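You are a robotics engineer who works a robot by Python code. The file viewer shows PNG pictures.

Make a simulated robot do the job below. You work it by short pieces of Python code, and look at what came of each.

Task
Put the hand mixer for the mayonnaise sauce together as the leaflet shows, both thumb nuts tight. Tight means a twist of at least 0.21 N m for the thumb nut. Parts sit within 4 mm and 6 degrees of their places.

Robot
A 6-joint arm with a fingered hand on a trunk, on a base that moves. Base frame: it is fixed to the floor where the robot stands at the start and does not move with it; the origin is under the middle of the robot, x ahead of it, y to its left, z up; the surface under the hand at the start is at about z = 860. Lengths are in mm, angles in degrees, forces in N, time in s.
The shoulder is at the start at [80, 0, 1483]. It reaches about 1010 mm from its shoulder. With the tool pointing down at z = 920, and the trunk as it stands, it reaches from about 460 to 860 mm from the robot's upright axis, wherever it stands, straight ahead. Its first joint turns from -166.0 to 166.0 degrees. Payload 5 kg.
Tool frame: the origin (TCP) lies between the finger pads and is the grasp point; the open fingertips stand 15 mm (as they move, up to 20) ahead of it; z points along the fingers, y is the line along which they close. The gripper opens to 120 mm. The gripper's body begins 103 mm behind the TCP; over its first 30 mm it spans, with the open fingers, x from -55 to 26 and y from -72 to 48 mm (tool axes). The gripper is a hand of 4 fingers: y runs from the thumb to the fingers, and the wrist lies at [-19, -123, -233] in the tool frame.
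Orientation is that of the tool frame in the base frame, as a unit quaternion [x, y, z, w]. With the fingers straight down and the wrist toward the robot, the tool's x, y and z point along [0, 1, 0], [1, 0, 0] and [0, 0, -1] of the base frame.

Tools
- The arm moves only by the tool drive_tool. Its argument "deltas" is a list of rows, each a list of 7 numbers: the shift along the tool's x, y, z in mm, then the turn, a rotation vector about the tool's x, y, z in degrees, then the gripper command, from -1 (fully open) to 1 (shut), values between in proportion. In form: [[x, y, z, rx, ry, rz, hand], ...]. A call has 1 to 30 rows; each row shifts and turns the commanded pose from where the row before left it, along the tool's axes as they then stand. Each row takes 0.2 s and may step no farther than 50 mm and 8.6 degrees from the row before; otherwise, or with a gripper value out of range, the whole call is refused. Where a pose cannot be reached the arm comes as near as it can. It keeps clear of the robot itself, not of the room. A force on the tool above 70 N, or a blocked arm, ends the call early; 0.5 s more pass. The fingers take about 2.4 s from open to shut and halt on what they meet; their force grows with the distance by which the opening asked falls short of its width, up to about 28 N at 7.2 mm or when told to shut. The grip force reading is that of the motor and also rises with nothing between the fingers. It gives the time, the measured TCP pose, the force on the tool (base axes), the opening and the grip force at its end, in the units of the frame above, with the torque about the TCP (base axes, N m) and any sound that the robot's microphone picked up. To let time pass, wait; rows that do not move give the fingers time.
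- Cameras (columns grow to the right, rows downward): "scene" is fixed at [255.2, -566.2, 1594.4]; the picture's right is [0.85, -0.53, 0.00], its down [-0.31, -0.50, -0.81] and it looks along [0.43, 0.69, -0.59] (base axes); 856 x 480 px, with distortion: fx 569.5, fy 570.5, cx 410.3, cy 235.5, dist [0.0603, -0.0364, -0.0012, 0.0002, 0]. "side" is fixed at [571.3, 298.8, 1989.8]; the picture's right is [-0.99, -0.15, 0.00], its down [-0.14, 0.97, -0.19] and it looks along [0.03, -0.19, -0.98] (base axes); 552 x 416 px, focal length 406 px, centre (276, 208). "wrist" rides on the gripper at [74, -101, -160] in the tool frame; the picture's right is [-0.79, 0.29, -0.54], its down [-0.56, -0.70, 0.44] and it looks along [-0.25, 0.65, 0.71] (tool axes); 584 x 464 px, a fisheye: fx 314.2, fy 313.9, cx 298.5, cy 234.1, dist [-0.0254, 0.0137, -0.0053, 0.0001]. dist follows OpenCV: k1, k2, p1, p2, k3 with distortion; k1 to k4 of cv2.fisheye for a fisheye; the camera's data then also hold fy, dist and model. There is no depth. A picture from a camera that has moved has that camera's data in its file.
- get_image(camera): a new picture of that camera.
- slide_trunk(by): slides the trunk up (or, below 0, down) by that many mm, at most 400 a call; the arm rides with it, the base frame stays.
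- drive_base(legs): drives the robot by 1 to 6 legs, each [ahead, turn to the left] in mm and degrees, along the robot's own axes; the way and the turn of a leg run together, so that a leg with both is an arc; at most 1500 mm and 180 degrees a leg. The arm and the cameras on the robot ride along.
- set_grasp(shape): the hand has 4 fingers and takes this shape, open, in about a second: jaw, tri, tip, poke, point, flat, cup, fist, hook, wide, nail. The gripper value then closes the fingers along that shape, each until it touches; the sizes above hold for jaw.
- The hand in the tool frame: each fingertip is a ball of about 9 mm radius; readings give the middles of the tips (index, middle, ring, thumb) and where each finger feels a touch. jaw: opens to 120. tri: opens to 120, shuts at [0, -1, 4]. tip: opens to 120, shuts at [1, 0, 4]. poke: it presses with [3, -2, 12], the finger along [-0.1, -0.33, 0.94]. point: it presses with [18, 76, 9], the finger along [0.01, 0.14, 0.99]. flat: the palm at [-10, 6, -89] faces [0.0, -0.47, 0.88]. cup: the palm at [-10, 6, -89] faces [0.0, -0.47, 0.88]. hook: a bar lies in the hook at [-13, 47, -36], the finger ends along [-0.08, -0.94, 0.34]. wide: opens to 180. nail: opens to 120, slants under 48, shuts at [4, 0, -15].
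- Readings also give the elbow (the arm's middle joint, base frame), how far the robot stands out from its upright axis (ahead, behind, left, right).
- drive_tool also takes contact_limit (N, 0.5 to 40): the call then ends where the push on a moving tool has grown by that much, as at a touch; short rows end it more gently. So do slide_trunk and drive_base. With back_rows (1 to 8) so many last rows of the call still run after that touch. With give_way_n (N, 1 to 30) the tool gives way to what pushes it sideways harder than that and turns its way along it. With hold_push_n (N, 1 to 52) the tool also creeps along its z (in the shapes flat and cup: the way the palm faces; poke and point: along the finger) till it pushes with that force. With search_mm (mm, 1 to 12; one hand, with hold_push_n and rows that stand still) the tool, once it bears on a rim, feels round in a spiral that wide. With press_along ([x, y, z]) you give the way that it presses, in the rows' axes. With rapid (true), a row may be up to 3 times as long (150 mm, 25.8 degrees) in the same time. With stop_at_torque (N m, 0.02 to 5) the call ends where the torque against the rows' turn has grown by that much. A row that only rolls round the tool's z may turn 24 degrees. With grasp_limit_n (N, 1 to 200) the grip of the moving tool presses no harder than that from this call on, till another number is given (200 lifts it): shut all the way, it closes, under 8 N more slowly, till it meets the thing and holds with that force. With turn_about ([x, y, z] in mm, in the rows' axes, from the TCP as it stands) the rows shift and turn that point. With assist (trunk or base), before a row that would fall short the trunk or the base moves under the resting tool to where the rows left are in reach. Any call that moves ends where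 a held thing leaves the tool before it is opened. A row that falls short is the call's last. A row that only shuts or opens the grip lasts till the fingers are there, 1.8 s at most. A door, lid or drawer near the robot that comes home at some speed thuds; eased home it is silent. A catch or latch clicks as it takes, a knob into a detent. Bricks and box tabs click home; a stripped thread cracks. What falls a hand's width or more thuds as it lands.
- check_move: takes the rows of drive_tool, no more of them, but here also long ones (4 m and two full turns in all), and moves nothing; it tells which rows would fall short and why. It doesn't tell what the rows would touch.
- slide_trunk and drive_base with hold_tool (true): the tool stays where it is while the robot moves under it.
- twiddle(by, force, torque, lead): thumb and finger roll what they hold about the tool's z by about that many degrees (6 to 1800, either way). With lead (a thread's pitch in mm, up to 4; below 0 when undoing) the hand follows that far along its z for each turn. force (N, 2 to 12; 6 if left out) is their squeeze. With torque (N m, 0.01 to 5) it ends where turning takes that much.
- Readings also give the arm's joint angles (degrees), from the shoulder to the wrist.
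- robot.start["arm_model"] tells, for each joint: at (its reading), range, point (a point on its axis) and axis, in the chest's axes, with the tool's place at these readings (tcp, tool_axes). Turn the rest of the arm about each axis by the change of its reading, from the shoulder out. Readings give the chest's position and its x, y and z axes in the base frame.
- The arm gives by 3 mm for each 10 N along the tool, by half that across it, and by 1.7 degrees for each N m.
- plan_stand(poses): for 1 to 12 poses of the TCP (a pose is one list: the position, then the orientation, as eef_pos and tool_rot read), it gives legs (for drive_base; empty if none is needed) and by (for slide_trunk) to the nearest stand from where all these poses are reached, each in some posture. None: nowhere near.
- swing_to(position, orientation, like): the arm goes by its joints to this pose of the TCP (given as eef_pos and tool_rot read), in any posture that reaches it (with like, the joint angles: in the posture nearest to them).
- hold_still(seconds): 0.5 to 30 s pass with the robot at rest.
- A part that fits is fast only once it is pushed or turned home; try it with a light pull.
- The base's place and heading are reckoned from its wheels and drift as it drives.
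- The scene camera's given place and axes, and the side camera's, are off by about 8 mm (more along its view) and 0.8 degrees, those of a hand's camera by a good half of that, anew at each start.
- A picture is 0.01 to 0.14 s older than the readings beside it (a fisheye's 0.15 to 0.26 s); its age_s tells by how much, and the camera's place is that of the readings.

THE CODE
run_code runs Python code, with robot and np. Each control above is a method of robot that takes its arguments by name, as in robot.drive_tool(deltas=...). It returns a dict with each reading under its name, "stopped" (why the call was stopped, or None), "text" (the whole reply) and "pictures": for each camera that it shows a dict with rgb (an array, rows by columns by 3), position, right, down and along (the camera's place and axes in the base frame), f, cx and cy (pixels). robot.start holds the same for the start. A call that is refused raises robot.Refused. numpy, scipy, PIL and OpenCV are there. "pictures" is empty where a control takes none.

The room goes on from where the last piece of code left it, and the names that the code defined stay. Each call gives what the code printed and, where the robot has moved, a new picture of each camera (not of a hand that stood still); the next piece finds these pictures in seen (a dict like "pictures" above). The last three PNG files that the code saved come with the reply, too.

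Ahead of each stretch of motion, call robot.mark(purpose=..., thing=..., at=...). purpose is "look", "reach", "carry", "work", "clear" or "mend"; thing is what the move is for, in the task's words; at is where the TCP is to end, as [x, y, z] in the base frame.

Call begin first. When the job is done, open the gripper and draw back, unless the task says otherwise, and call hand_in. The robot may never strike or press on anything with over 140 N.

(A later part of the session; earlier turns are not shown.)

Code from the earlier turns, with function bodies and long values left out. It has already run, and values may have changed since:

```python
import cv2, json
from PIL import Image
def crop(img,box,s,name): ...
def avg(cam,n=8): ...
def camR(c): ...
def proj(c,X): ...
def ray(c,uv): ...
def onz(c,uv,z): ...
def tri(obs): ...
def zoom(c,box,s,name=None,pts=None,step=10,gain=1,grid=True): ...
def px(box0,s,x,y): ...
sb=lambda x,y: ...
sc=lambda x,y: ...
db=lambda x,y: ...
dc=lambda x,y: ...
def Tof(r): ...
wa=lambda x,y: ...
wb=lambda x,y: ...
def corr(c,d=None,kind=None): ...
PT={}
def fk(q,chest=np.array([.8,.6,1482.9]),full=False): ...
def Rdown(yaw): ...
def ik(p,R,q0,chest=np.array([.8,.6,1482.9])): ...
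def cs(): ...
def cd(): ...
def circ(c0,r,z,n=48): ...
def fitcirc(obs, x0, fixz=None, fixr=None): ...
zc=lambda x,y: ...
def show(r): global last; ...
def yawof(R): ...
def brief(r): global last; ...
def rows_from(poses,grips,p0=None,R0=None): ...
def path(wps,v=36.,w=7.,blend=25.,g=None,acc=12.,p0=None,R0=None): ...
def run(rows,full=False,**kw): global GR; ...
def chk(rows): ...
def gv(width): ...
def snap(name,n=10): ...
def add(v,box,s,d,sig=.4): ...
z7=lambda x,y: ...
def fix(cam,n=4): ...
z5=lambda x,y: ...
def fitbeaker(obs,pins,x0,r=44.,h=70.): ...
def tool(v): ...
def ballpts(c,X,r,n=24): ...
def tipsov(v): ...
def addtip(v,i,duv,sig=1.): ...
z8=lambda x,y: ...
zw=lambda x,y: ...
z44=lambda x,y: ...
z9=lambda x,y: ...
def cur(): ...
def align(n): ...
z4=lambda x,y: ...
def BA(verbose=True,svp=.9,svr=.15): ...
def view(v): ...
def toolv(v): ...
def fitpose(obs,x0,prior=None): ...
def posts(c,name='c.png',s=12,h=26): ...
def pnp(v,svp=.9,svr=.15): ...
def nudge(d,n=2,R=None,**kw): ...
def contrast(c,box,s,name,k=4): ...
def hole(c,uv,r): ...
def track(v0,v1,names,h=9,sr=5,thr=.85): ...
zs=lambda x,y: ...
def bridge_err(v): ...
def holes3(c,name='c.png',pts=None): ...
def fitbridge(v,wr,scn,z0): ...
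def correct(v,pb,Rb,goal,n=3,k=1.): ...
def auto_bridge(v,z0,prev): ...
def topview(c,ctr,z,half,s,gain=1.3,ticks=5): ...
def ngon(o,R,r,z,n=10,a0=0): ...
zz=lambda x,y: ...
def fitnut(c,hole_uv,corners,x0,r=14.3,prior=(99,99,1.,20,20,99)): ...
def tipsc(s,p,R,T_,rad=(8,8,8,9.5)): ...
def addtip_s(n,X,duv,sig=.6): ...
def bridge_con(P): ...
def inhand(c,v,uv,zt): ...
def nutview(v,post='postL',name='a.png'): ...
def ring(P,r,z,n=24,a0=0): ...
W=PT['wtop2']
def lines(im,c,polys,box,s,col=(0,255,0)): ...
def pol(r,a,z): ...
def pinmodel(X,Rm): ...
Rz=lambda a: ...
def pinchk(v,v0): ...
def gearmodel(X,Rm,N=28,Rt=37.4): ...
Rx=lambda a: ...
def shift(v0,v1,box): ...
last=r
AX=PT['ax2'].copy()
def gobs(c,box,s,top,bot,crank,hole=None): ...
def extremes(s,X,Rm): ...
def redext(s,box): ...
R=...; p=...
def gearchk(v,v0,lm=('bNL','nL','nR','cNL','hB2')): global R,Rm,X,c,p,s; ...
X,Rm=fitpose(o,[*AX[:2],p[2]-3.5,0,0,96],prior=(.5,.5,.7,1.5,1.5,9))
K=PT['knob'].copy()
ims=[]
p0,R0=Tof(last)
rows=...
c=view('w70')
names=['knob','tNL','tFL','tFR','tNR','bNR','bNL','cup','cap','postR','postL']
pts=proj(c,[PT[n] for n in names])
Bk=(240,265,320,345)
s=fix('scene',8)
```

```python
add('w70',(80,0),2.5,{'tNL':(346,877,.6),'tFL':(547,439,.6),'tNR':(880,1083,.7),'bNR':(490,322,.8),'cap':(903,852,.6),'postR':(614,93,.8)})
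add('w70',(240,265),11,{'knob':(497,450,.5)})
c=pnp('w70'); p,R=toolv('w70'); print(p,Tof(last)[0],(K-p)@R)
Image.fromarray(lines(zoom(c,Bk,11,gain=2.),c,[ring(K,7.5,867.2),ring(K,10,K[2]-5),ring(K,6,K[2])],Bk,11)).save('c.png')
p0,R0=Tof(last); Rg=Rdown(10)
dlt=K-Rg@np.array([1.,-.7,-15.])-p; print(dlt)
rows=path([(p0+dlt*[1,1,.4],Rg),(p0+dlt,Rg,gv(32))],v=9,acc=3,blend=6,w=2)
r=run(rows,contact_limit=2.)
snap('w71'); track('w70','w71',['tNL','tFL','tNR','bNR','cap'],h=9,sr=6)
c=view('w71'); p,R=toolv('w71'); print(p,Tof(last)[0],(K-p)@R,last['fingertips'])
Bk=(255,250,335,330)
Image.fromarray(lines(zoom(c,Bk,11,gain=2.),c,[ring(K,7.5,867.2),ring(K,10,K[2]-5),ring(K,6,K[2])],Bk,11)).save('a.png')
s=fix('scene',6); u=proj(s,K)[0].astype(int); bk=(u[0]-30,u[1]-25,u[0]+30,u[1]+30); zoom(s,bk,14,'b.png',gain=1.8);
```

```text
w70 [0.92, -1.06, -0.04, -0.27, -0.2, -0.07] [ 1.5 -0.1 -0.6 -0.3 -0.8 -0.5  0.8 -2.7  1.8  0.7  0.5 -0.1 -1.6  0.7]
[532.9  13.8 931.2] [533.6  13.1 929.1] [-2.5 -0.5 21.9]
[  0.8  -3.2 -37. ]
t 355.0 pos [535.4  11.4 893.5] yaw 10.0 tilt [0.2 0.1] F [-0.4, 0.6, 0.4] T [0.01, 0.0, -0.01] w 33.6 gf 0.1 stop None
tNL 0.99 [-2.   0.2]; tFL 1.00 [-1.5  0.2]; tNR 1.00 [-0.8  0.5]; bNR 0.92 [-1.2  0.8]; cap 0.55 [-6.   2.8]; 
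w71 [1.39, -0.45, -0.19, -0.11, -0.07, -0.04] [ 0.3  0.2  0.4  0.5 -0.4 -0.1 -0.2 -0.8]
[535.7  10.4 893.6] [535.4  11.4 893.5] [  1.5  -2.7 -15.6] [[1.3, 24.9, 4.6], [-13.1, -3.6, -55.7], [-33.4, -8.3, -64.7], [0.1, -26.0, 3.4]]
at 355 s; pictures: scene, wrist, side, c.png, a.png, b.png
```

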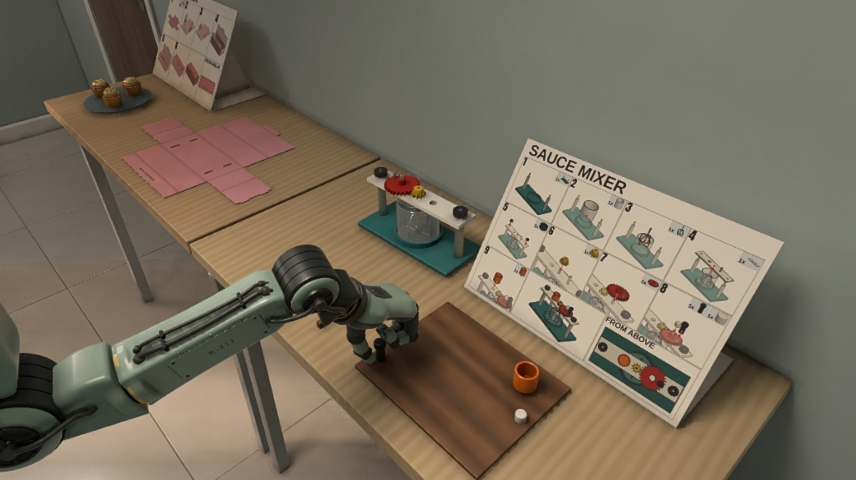

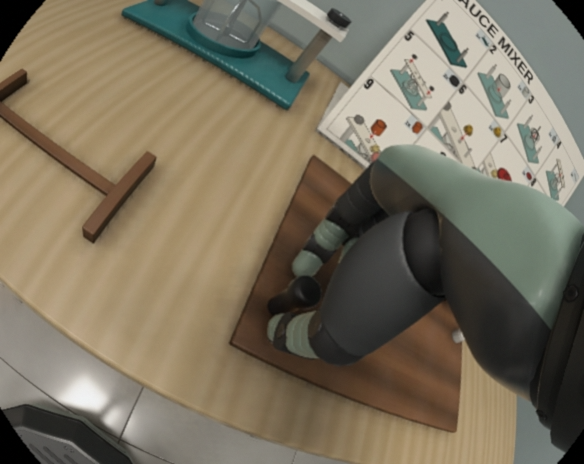

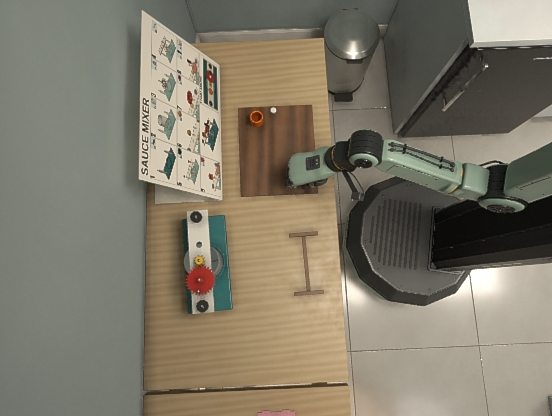

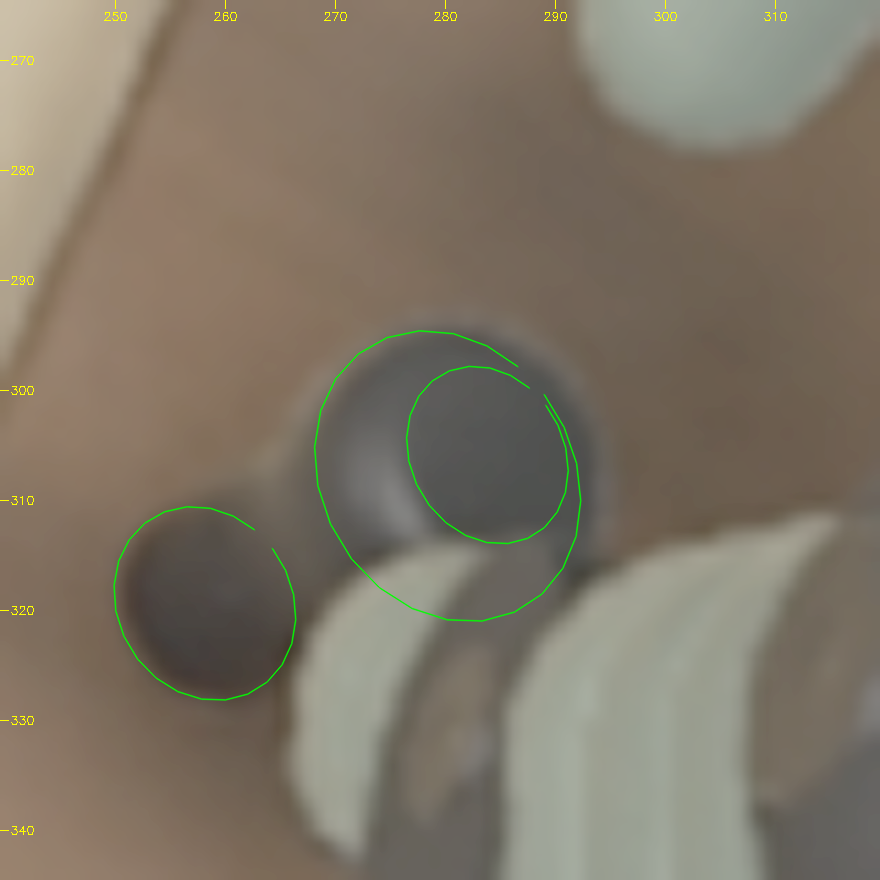

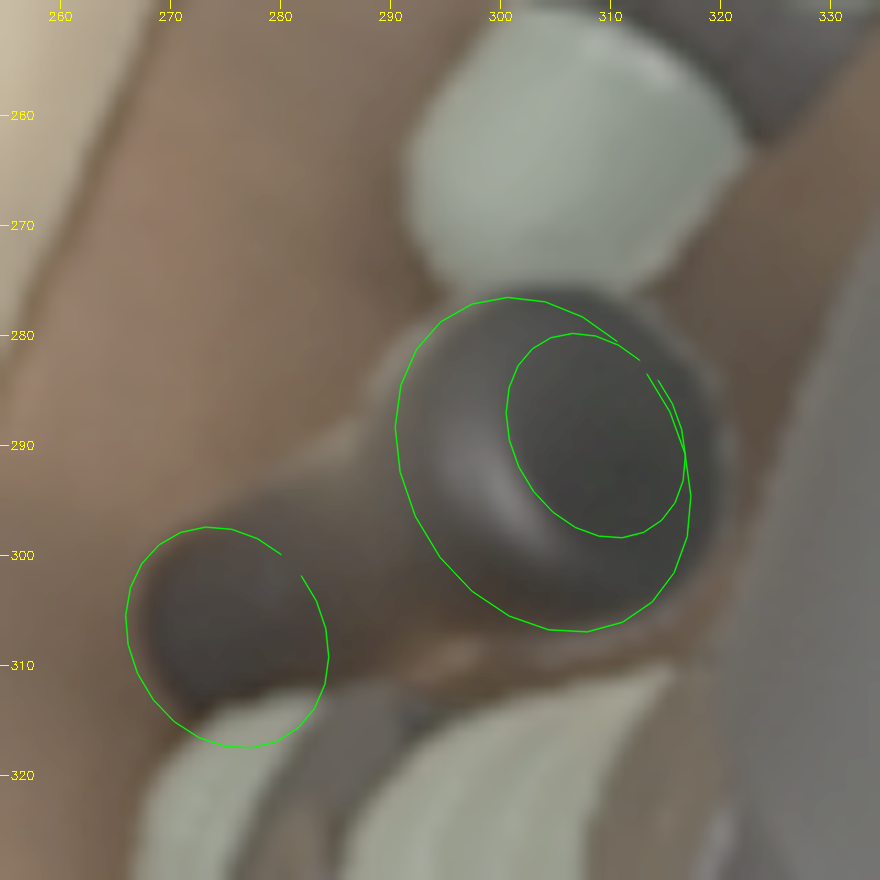

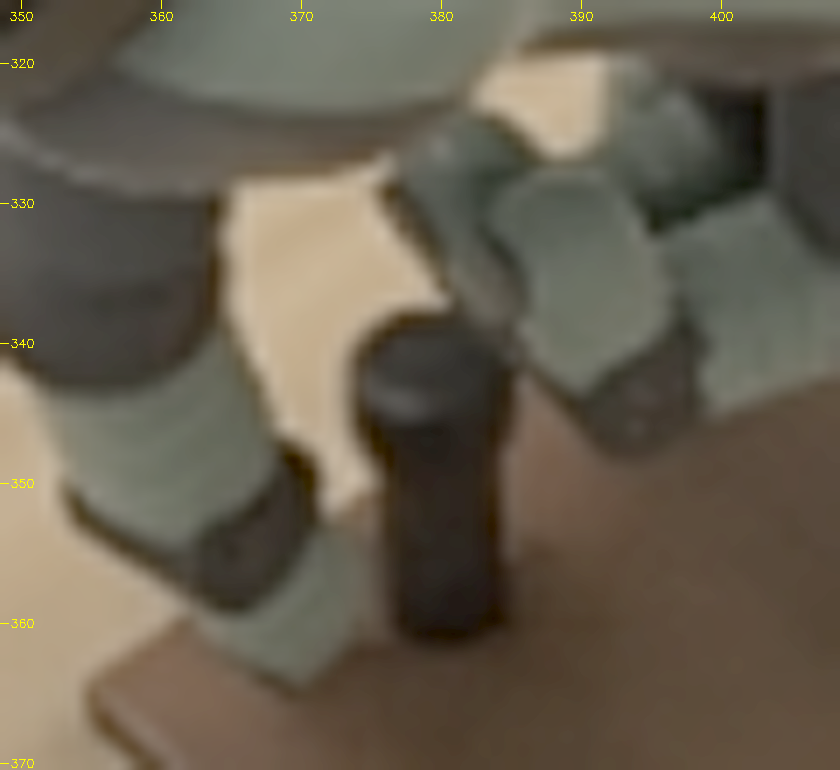

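```python
r=run([[0,-.7,0,0,0,0,gv(26)],[0,0,0,0,0,0,gv(22)]]+[[0,0,0,0,0,0,1]]*4,grasp_limit_n=5)
print(last['fingertips'],last.get('touch'))
snap('w72'); track('w71','w72',['tNL','tFL','tNR','bNR'],h=9,sr=6)
c=view('w72'); p,R=toolv('w72'); print(p,Tof(last)[0],(K-p)@R)
Image.fromarray(lines(zoom(c,Bk,11,gain=2.),c,[ring(K,7.5,867.2),ring(K,10,K[2]-5),ring(K,6,K[2])],Bk,11)).save('a.png')
s=fix('scene',6); zoom(s,bk,14,'b.png',gain=1.8);
```

```text
t 358.2 pos [535.1   9.6 894.2] yaw 10.0 tilt [0.2 0.1] F [0.2, 0.7, 0.8] T [0.03, -0.02, -0.01] w 10.9 gf 4.9 stop None
[[1.3, 13.9, 4.6], [-11.0, -4.1, -66.8], [-33.3, -7.4, -74.8], [0.0, -16.5, 3.0]] [[1.9, 7.8, 4.8], None, None, [0.1, -9.0, 3.6]]
tNL 0.99 [ 0.  -0.5]; tFL 1.00 [ 0.2 -0.5]; tNR 1.00 [0.8 0. ]; bNR 0.98 [ 0.2 -0.5]; 
w72 [0.85, -0.06, 0.69, -0.01, 0.07, -0.02] [ 0.2  0.2  0.1 -0.  -0.4 -0.2 -0.1  0. ]
[534.3   9.5 893. ] [535.1   9.6 894.2] [  2.1  -1.1 -16.2]
at 358 s; pictures: scene, wrist, side, a.png, b.png
```

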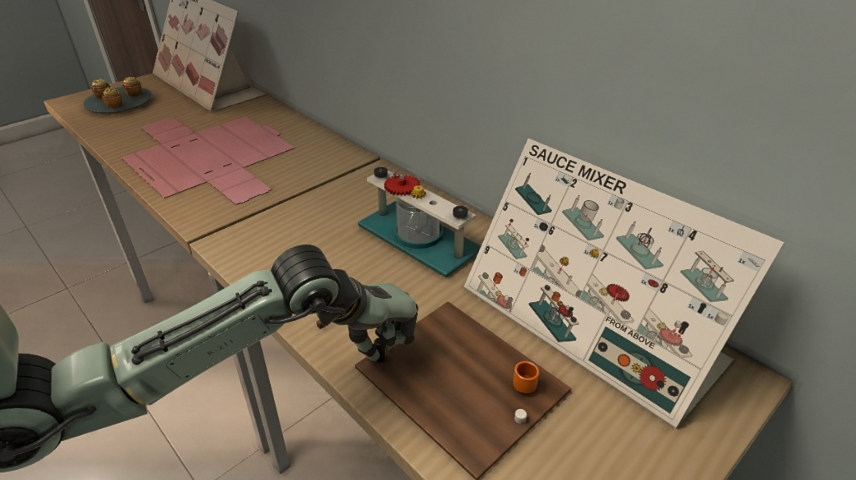

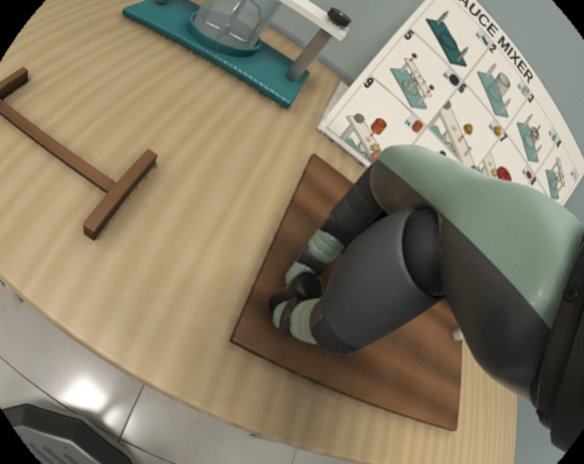

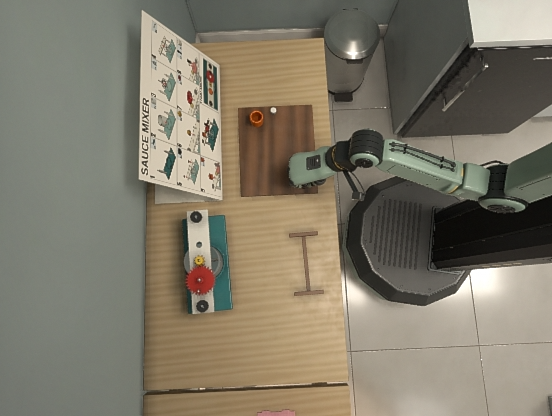

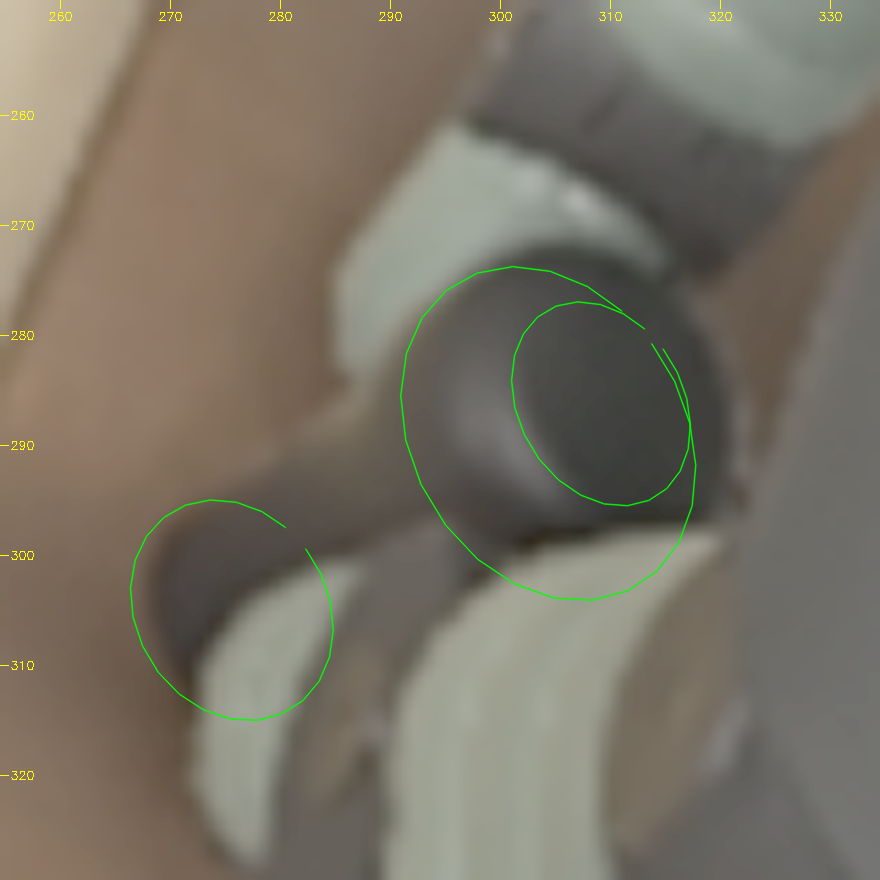

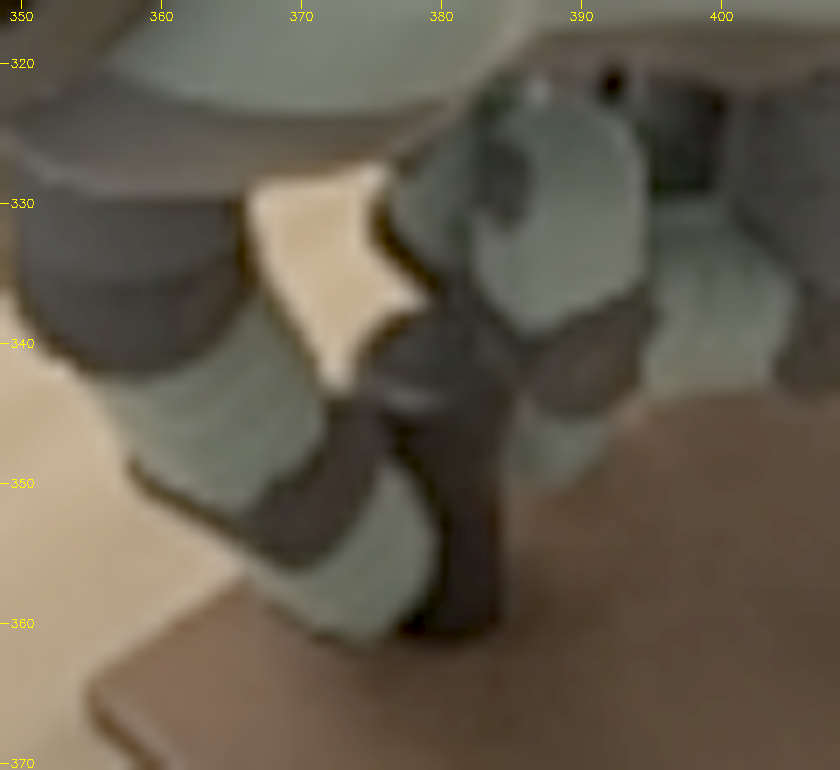

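```python
d=fix('side',10); s=fix('scene',10)
CP=np.array([AX[0]+26.2*np.cos(np.radians(94.5)),AX[1]+26.2*np.sin(np.radians(94.5)),993.]); print(CP)
print('w69',onz(view('w69'),px((220,240),7,378,166),993.), 'axle in w69',onz(view('w69'),px((220,240),7,588,368),999.6))
u=proj(d,AX)[0].astype(int); bd=(u[0]-22,u[1]-28,u[0]+22,u[1]+22)
Image.fromarray(lines(zoom(d,bd,18,gain=1.2,pts=proj(d,[CP,AX,W])),d,gearmodel(np.array([*AX[:2],990.6]),Rz(94.5))[3:],bd,18)).save('a.png')
b2=(380,162,430,202); Image.fromarray(lines(zoom(s,b2,20,gain=1.4,pts=proj(s,[CP,AX,W])),s,gearmodel(np.array([*AX[:2],990.6]),Rz(94.5))[3:],b2,20)).save('b.png')
```

```text
[752.6 337.8 993. ]
w69 [753.6 338.3 993. ] axle in w69 [755.2 311.8 999.6]
at 358 s; pictures: a.png, b.png
```

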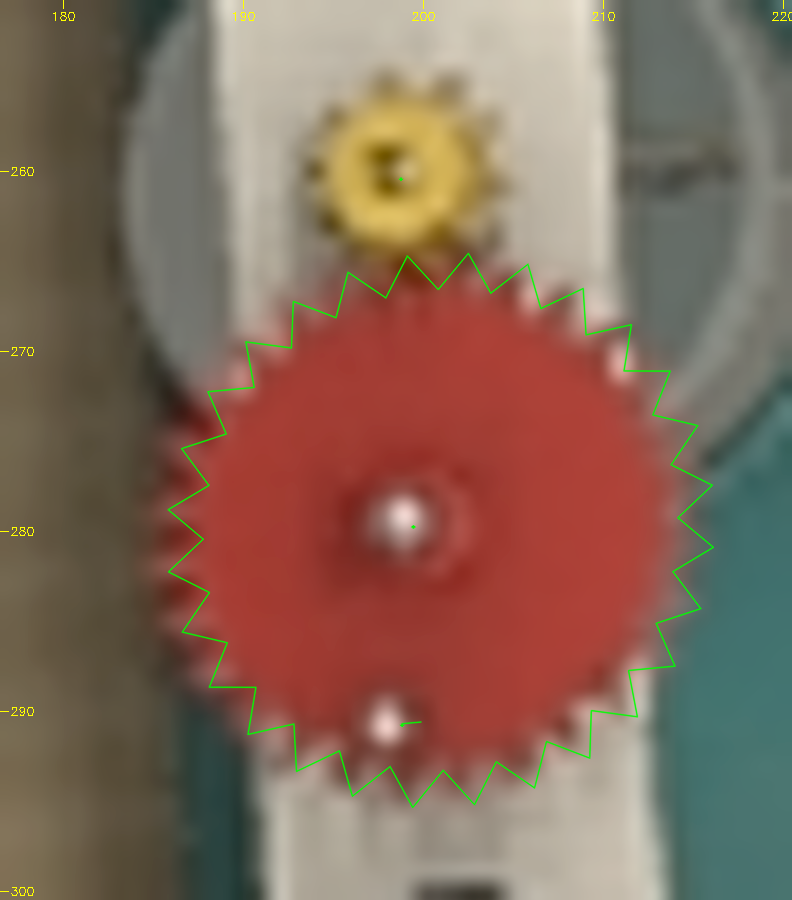

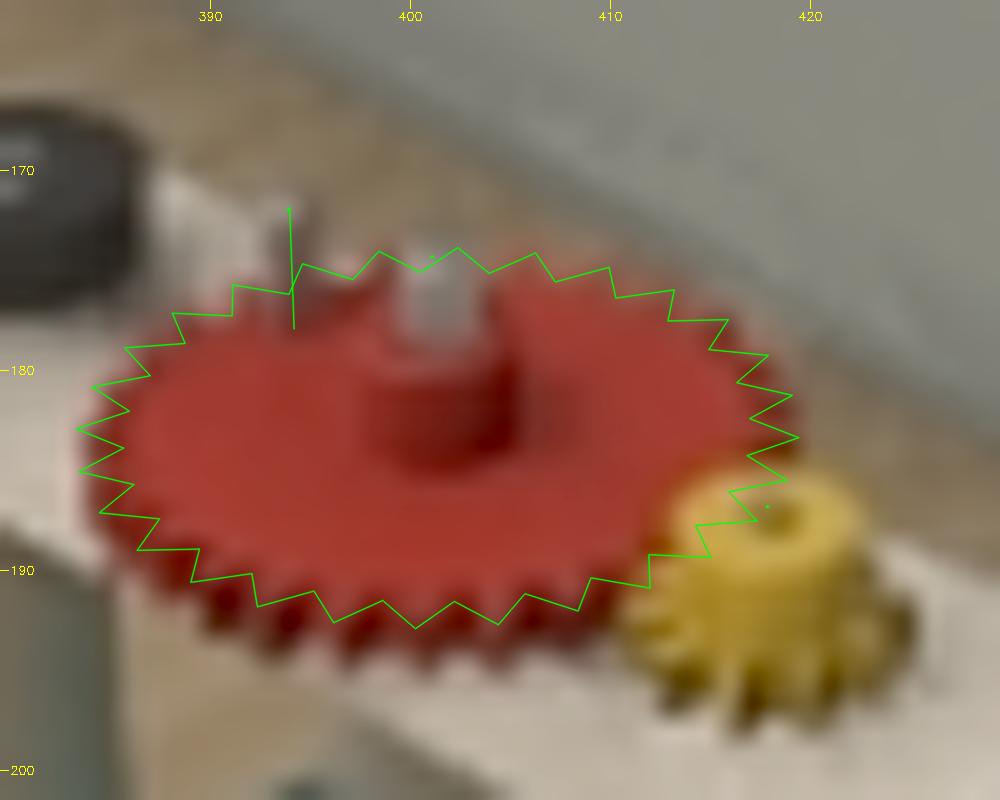

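```python
CP=np.array([753.3,338.2,993.]); PT['cp']=CP
robot.mark(purpose='carry',thing='knob',at=[753,337,1005])
p0,R0=Tof(last)
tgt=np.array([CP[0]-1.5,CP[1],1031.])-R0@np.array([1.3,0,0])
rows=path([(p0+[0,2,55],R0),((650,195,1030),R0),(tgt+[-12,-12,14],R0),(tgt,R0)],v=32,acc=4,blend=24)
print(len(rows)); chk(rows)
r=run(rows)
print(last['fingertips'],last['touch'])
snap('w73'); track('w66','w73',['bNL','nL','nR','cNL','hB2'],h=13,sr=6)
c=view('w73'); p,R=toolv('w73'); print(p,Tof(last)[0],(CP-p)@R)
Bk=(245,255,330,340)
Image.fromarray(lines(zoom(c,Bk,11,gain=1.7),c,[ring(CP,3.5,993),ring(CP,3.5,978.6)],Bk,11)).save('a.png')
s=fix('scene',6); b2=(370,140,420,195); zoom(s,b2,16,'b.png',gain=1.6,pts=proj(s,[CP,AX]));
```

```text
22
every row is in reach
fingertips at the last pose, as now bent (base frame): [[765.0, 342.0, 1024.0], [749.0, 326.0, 1096.0], [750.0, 304.0, 1104.0], [735.0, 334.0, 1026.0]]
t 363.1 pos [ 751.6  337.5 1028.7] yaw 9.8 tilt [ 0.  -0.2] F [-0.2, 0.8, 0.0] T [-0.02, 0.05, 0.02] w 11.4 gf 4.8 stop None
[[1.3, 13.9, 4.6], [-10.9, -3.4, -66.8], [-33.3, -5.4, -76.1], [0.0, -16.5, 3.0]] [[1.4, 6.8, 4.8], None, None, [1.4, -9.0, 3.2]]
bNL 0.99 [-1.  -1.5]; nL 0.86 [ 1.8 -1. ]; nR 0.77 [ 0.8 -0.5]; cNL 0.95 [ 0.8 -1.2]; hB2 0.91 [0.8 0.2]; 
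w73 [-0.85, 0.37, 1.75, -0.0, -0.0, 0.38] [ 2.5  1.1 -1.9 -0.4 -0.2  0.  -0.2 -0.5]
[ 750.2  338.  1027.6] [ 751.6  337.5 1028.7] [-0.1  3.1 34.6]
at 363 s; pictures: scene, wrist, side, a.png, b.png
```

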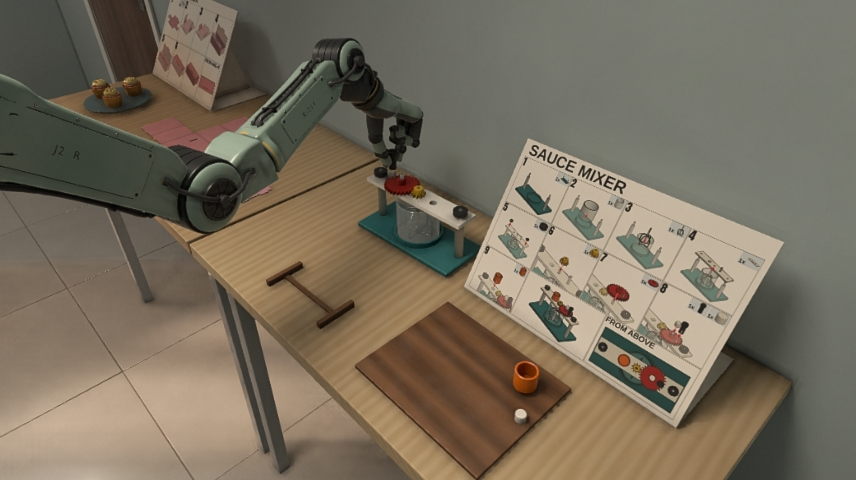

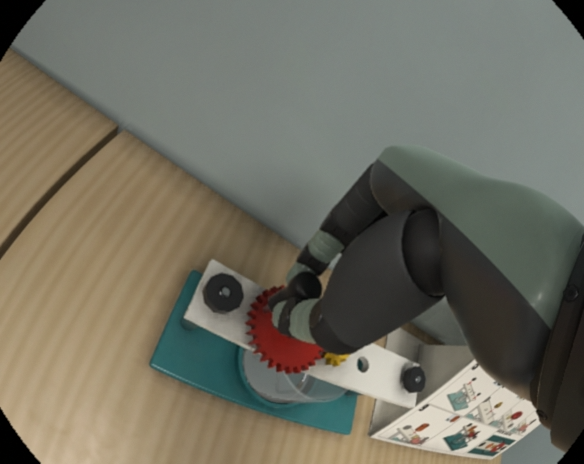

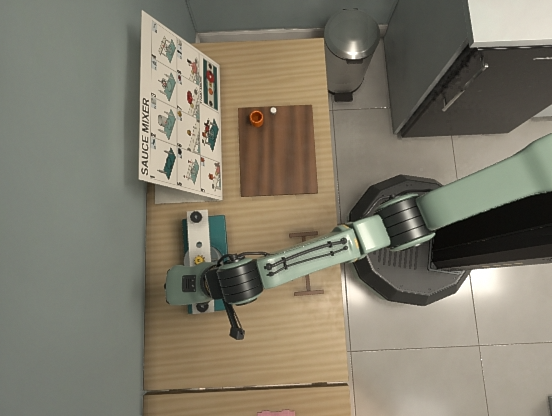

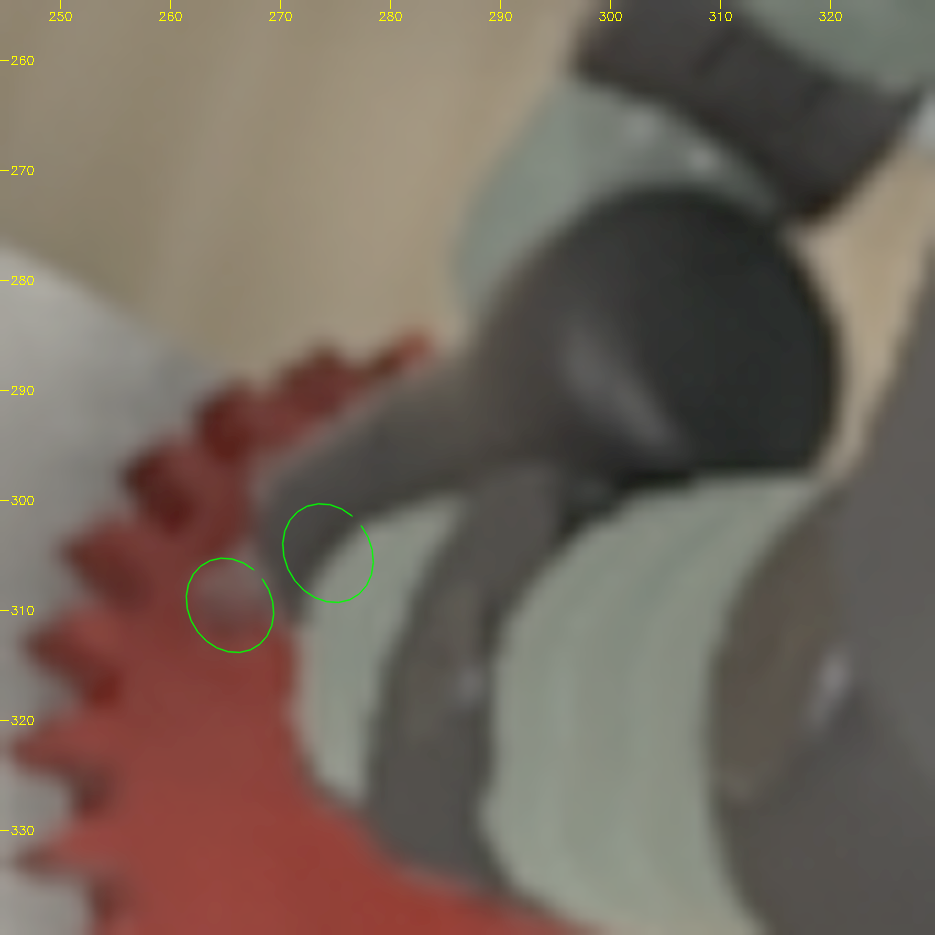

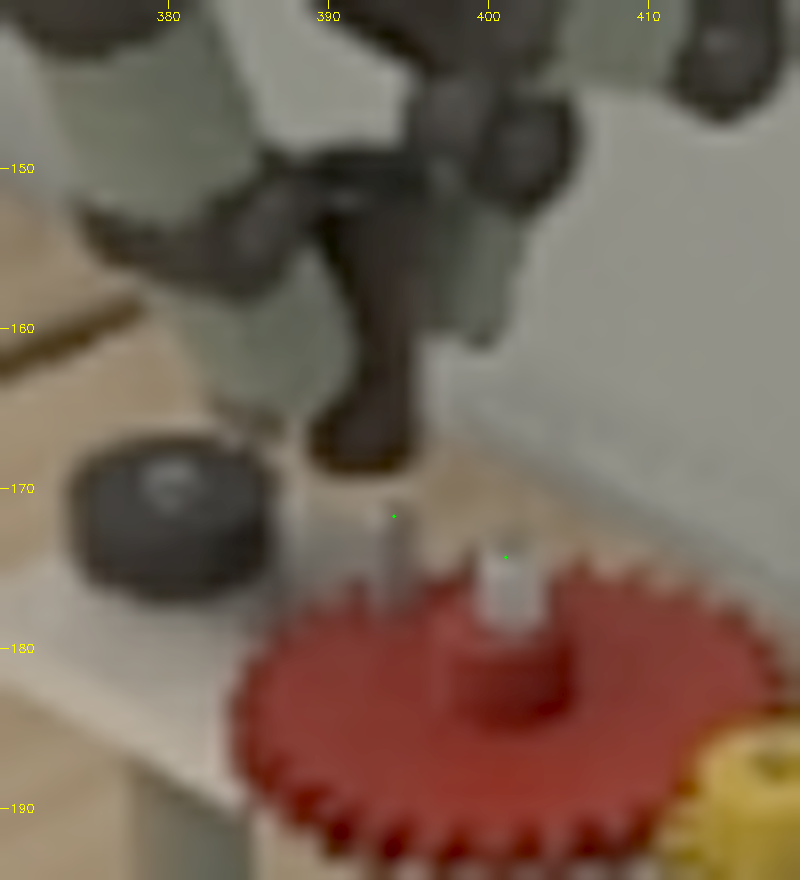

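```python
r=nudge([3.8,-.8,-5],3)
def knobchk(v,v0):
    global c,p,R,s
    snap(v); track(v0,v,['bNL','bNR','nL','nR','cNL','hB2'],h=13,sr=6)
    c=view(v); p,R=toolv(v); print(p,Tof(last)[0],'pin in tool',(CP-p)@R,last['touch'],[shift('w73',v,b) for b in [(296,275,318,296)]])
    Kb=p+R@np.array([1.3,0,25.8])
    Image.fromarray(lines(zoom(c,Bk,11,gain=1.7),c,[ring(CP,3.5,978.6),ring(Kb,7.5,Kb[2])],Bk,11)).save('a.png')
    s=fix('scene',6); Image.fromarray(lines(zoom(s,b2,16,gain=1.6,pts=proj(s,[CP,AX])),s,[ring(CP,7.5,Kb[2])],b2,16)).save('b.png')
knobchk('w74','w73')
```

```text
t 364.2 pos [ 753.9  337.3 1022.8] yaw 9.8 tilt [ 0.  -0.2] F [-0.5, 0.3, 0.4] T [0.0, -0.01, -0.03] w 11.4 gf 4.8 stop None
bNL 0.99 [ 0.2 -0.2]; bNR 1.00 [0.  0.2]; nL 0.96 [ 0.8 -0.5]; nR 0.99 [0.2 0.5]; cNL 1.00 [ 0.8 -0.5]; hB2 0.97 [0.5 0.2]; 
w74 [-0.98, 0.81, -0.34, -0.06, 0.05, 0.15] [ 0.1 -0.3  0.3 -0.  -0.   0.5  0.2 -0.5 -0.4  0.3 -0.2 -0.2]
[ 754.3  337.5 1022.7] [ 753.9  337.3 1022.8] pin in tool [ 0.9 -0.9 29.7] [[2.0, 6.9, 4.8], None, None, [0.6, -8.9, 3.1]] [(array([0., 0.]), 1.0)]
at 364 s; pictures: scene, wrist, side, a.png, b.png
```

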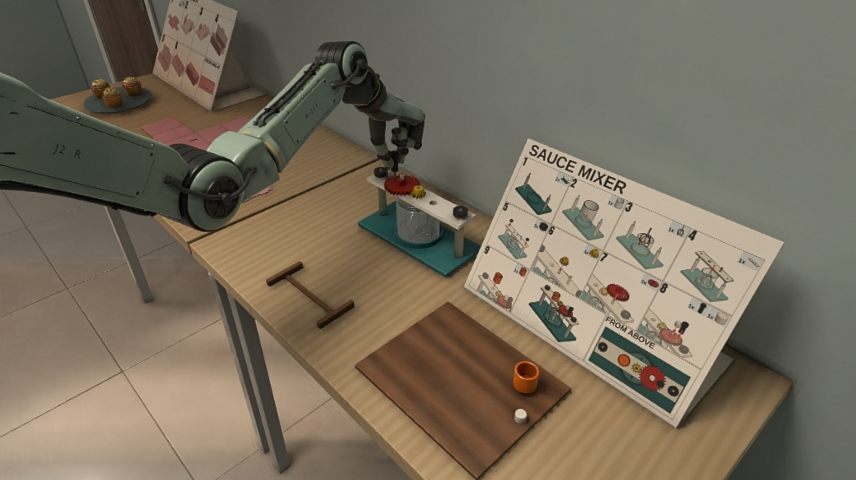

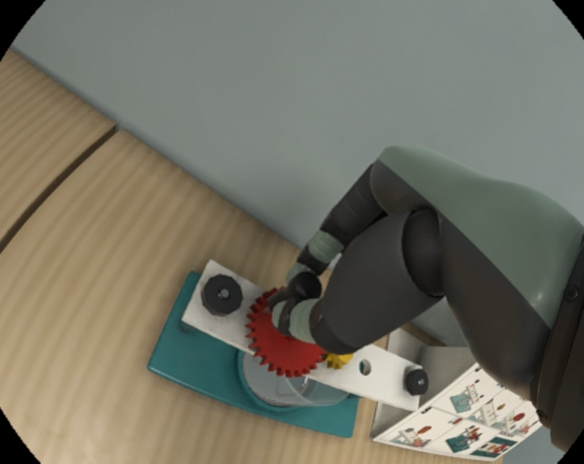

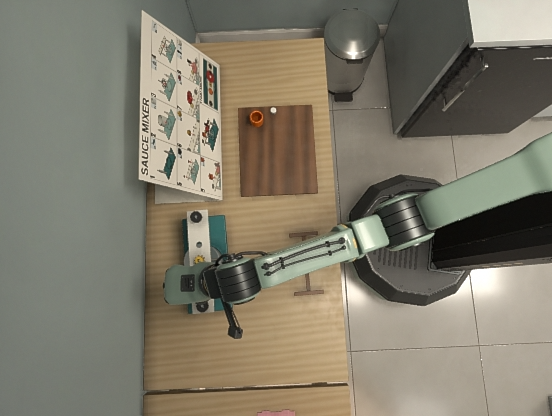

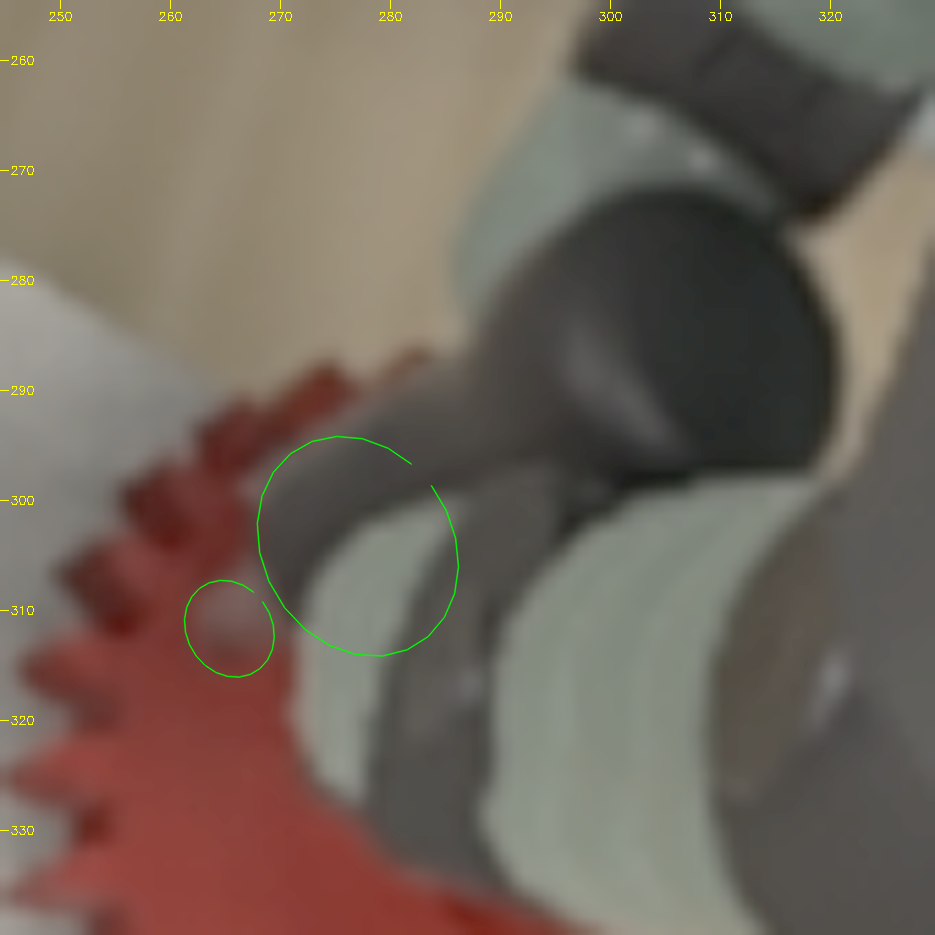

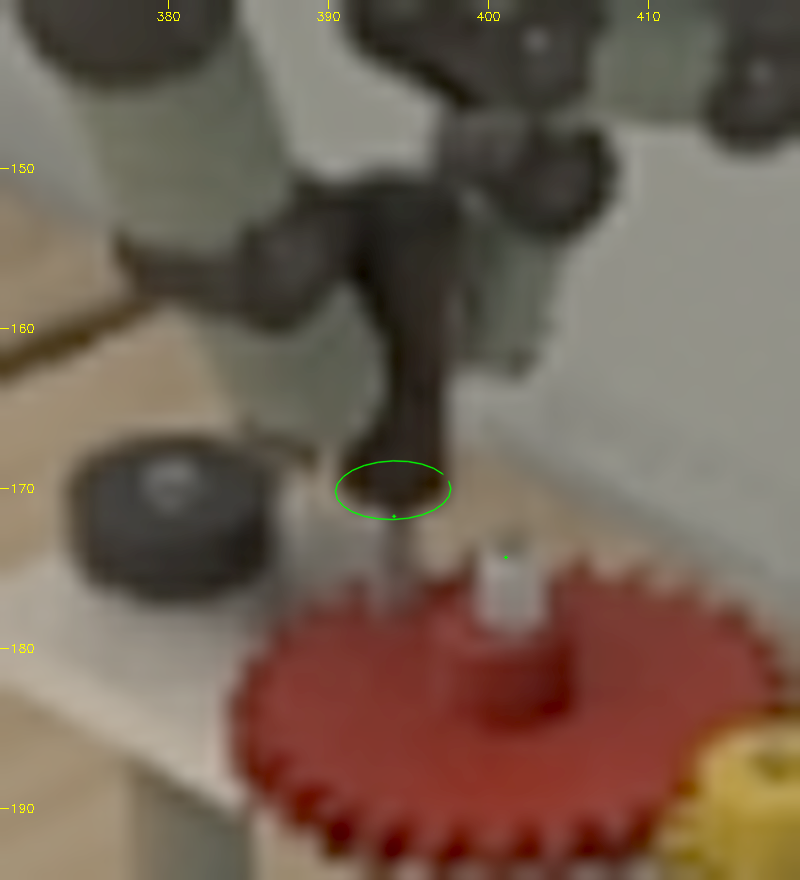

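```python
R0=Tof(last)[1]
rows=[[*(R0.T@np.array(d)),0,0,0,1] for d in [(0,0,-1.2)]*8+[(0,0,-1.6)]*8]
r=run(rows,contact_limit=2.)
knobchk('w75','w74')
```

```text
t 368.0 pos [ 755.   335.9 1004.3] yaw 9.8 tilt [ 0.1 -0.2] F [0.1, -0.3, 2.1] T [0.01, -0.02, -0.03] w 11.6 gf 5.1 stop stopped in row 16: the force on the tool changed by as much as was asked; the commanded pose now lies on the row's line, as far along as the tool got
bNL 0.99 [ 0.5 -0.2]; bNR 1.00 [0. 0.]; nL 0.97 [1.2 0. ]; nR 0.98 [-0.2  0.5]; cNL 0.99 [1.2 0.2]; hB2 0.97 [0.2 0. ]; 
w75 [-0.25, -0.14, -0.95, -0.01, -0.01, 0.13] [ 0.4  0.2 -0.1  0.1 -0.4  0.5  0.7 -0.7 -0.4 -0.6 -0.1  0.5]
[ 754.6  337.  1004.1] [ 755.   335.9 1004.3] pin in tool [ 1.4 -1.1 11.1] [[1.6, 7.1, 5.1], None, None, [1.0, -8.4, 3.8]] [(array([-0.1,  1. ]), 0.99)]
at 368 s; pictures: scene, wrist, side, a.png, b.png
```

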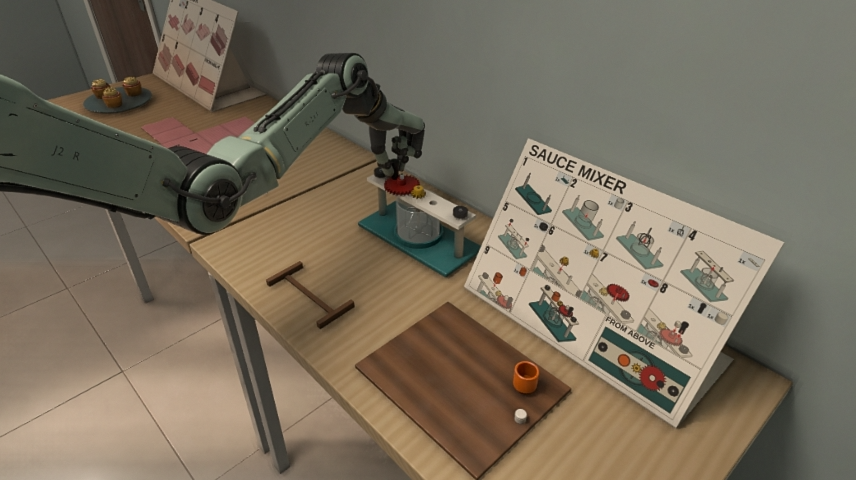

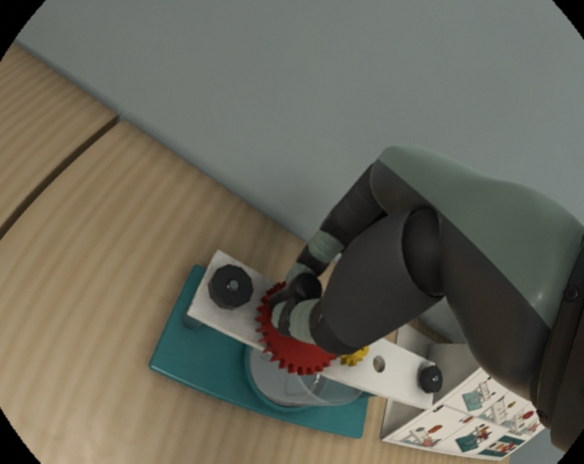

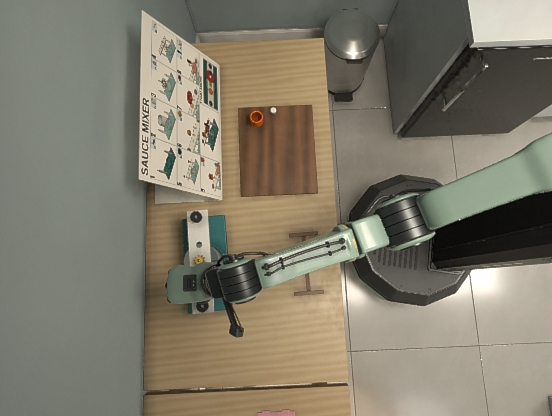

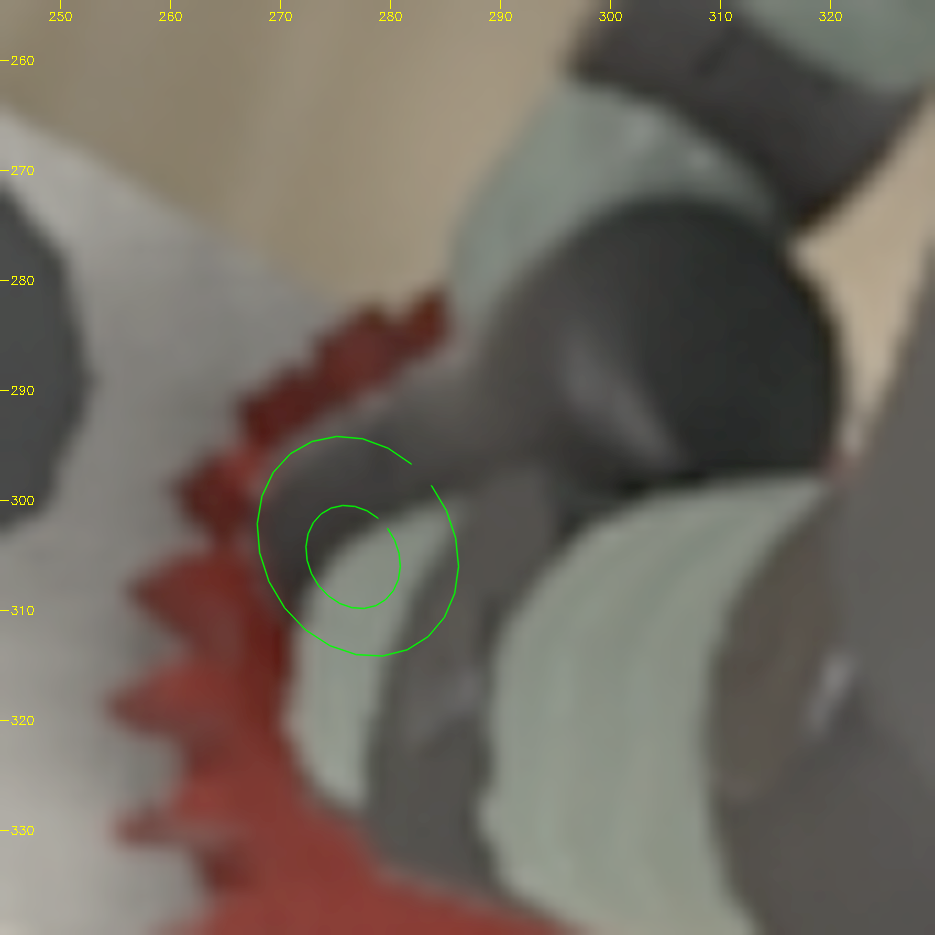

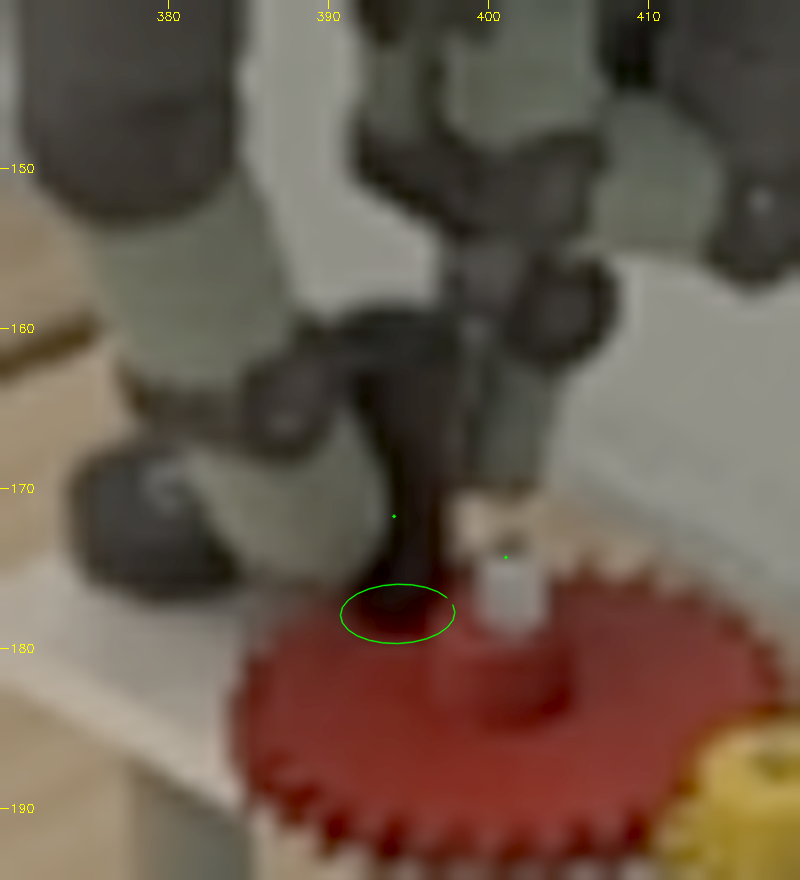

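```python
robot.mark(purpose='clear',thing='knob',at=[754,337,1048])
r=run([[0,0,0,0,0,0,gv(36)],[0,0,0,0,0,0,gv(36)]])
C=PT['cap'].copy(); print(C)
robot.mark(purpose='reach',thing='cap',at=[652,-199,884])
p0,R0=Tof(last)
rows=path([(p0+[0,0,58],10,gv(36)),((690,90,1040),3,gv(34)),((C[0]-1,C[1]+8,958),-8,gv(33)),((C[0]+1,C[1]+.5,908),-8,gv(33))],v=42,acc=8,blend=24)
print(len(rows)); chk(rows)
r=run(rows)
snap('w76'); c=view('w76')
names=['cap','cup','tNL','tFL','tFR','tNR','bNR']
pts=proj(c,[PT[n] for n in names]); print(dict(zip(names,pts.round(1).tolist())))
Image.fromarray(zoom(c,(0,0,420,464),2.4,pts=pts,gain=1.3,step=20)).save('b.png')
Bc=(245,215,335,335); U=PT['cup'].copy()
Image.fromarray(lines(zoom(c,Bc,9,gain=1.2),c,[ring(C,9,867.2),ring(C,9,C[2]),ring(U,19,U[2])],Bc,9)).save('a.png')
s=fix('scene',8); zoom(s,(360,140,480,230),9,'c.png',gain=1.4);
```

```text
t 369.7 pos [ 754.4  336.6 1003.1] yaw 9.8 tilt [ 0.  -0.2] F [0.1, 0.4, 0.4] T [-0.01, 0.01, -0.02] w 34.5 gf 0.1 stop None
[ 651.7 -199.3  881.7]
20
every row is in reach
fingertips at the last pose, as now bent (base frame): [[681.0, -202.0, 904.0], [648.0, -210.0, 965.0], [641.0, -230.0, 975.0], [627.0, -195.0, 905.0]]
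t 374.1 pos [ 654.3 -201.4  909.9] yaw -7.9 tilt [ 0.2 -0. ] F [-0.1, 1.1, 0.2] T [0.01, 0.0, -0.01] w 32.7 gf 0.1 stop None
{'cap': [273.8, 307.8], 'cup': [257.9, 218.1], 'tNL': [-89.2, 368.1], 'tFL': [22.1, 113.8], 'tFR': [288.7, 210.5], 'tNR': [281.2, 463.3], 'bNR': [11.8, 66.9]}
at 374 s; pictures: scene, wrist, side, b.png, a.png, c.png
```

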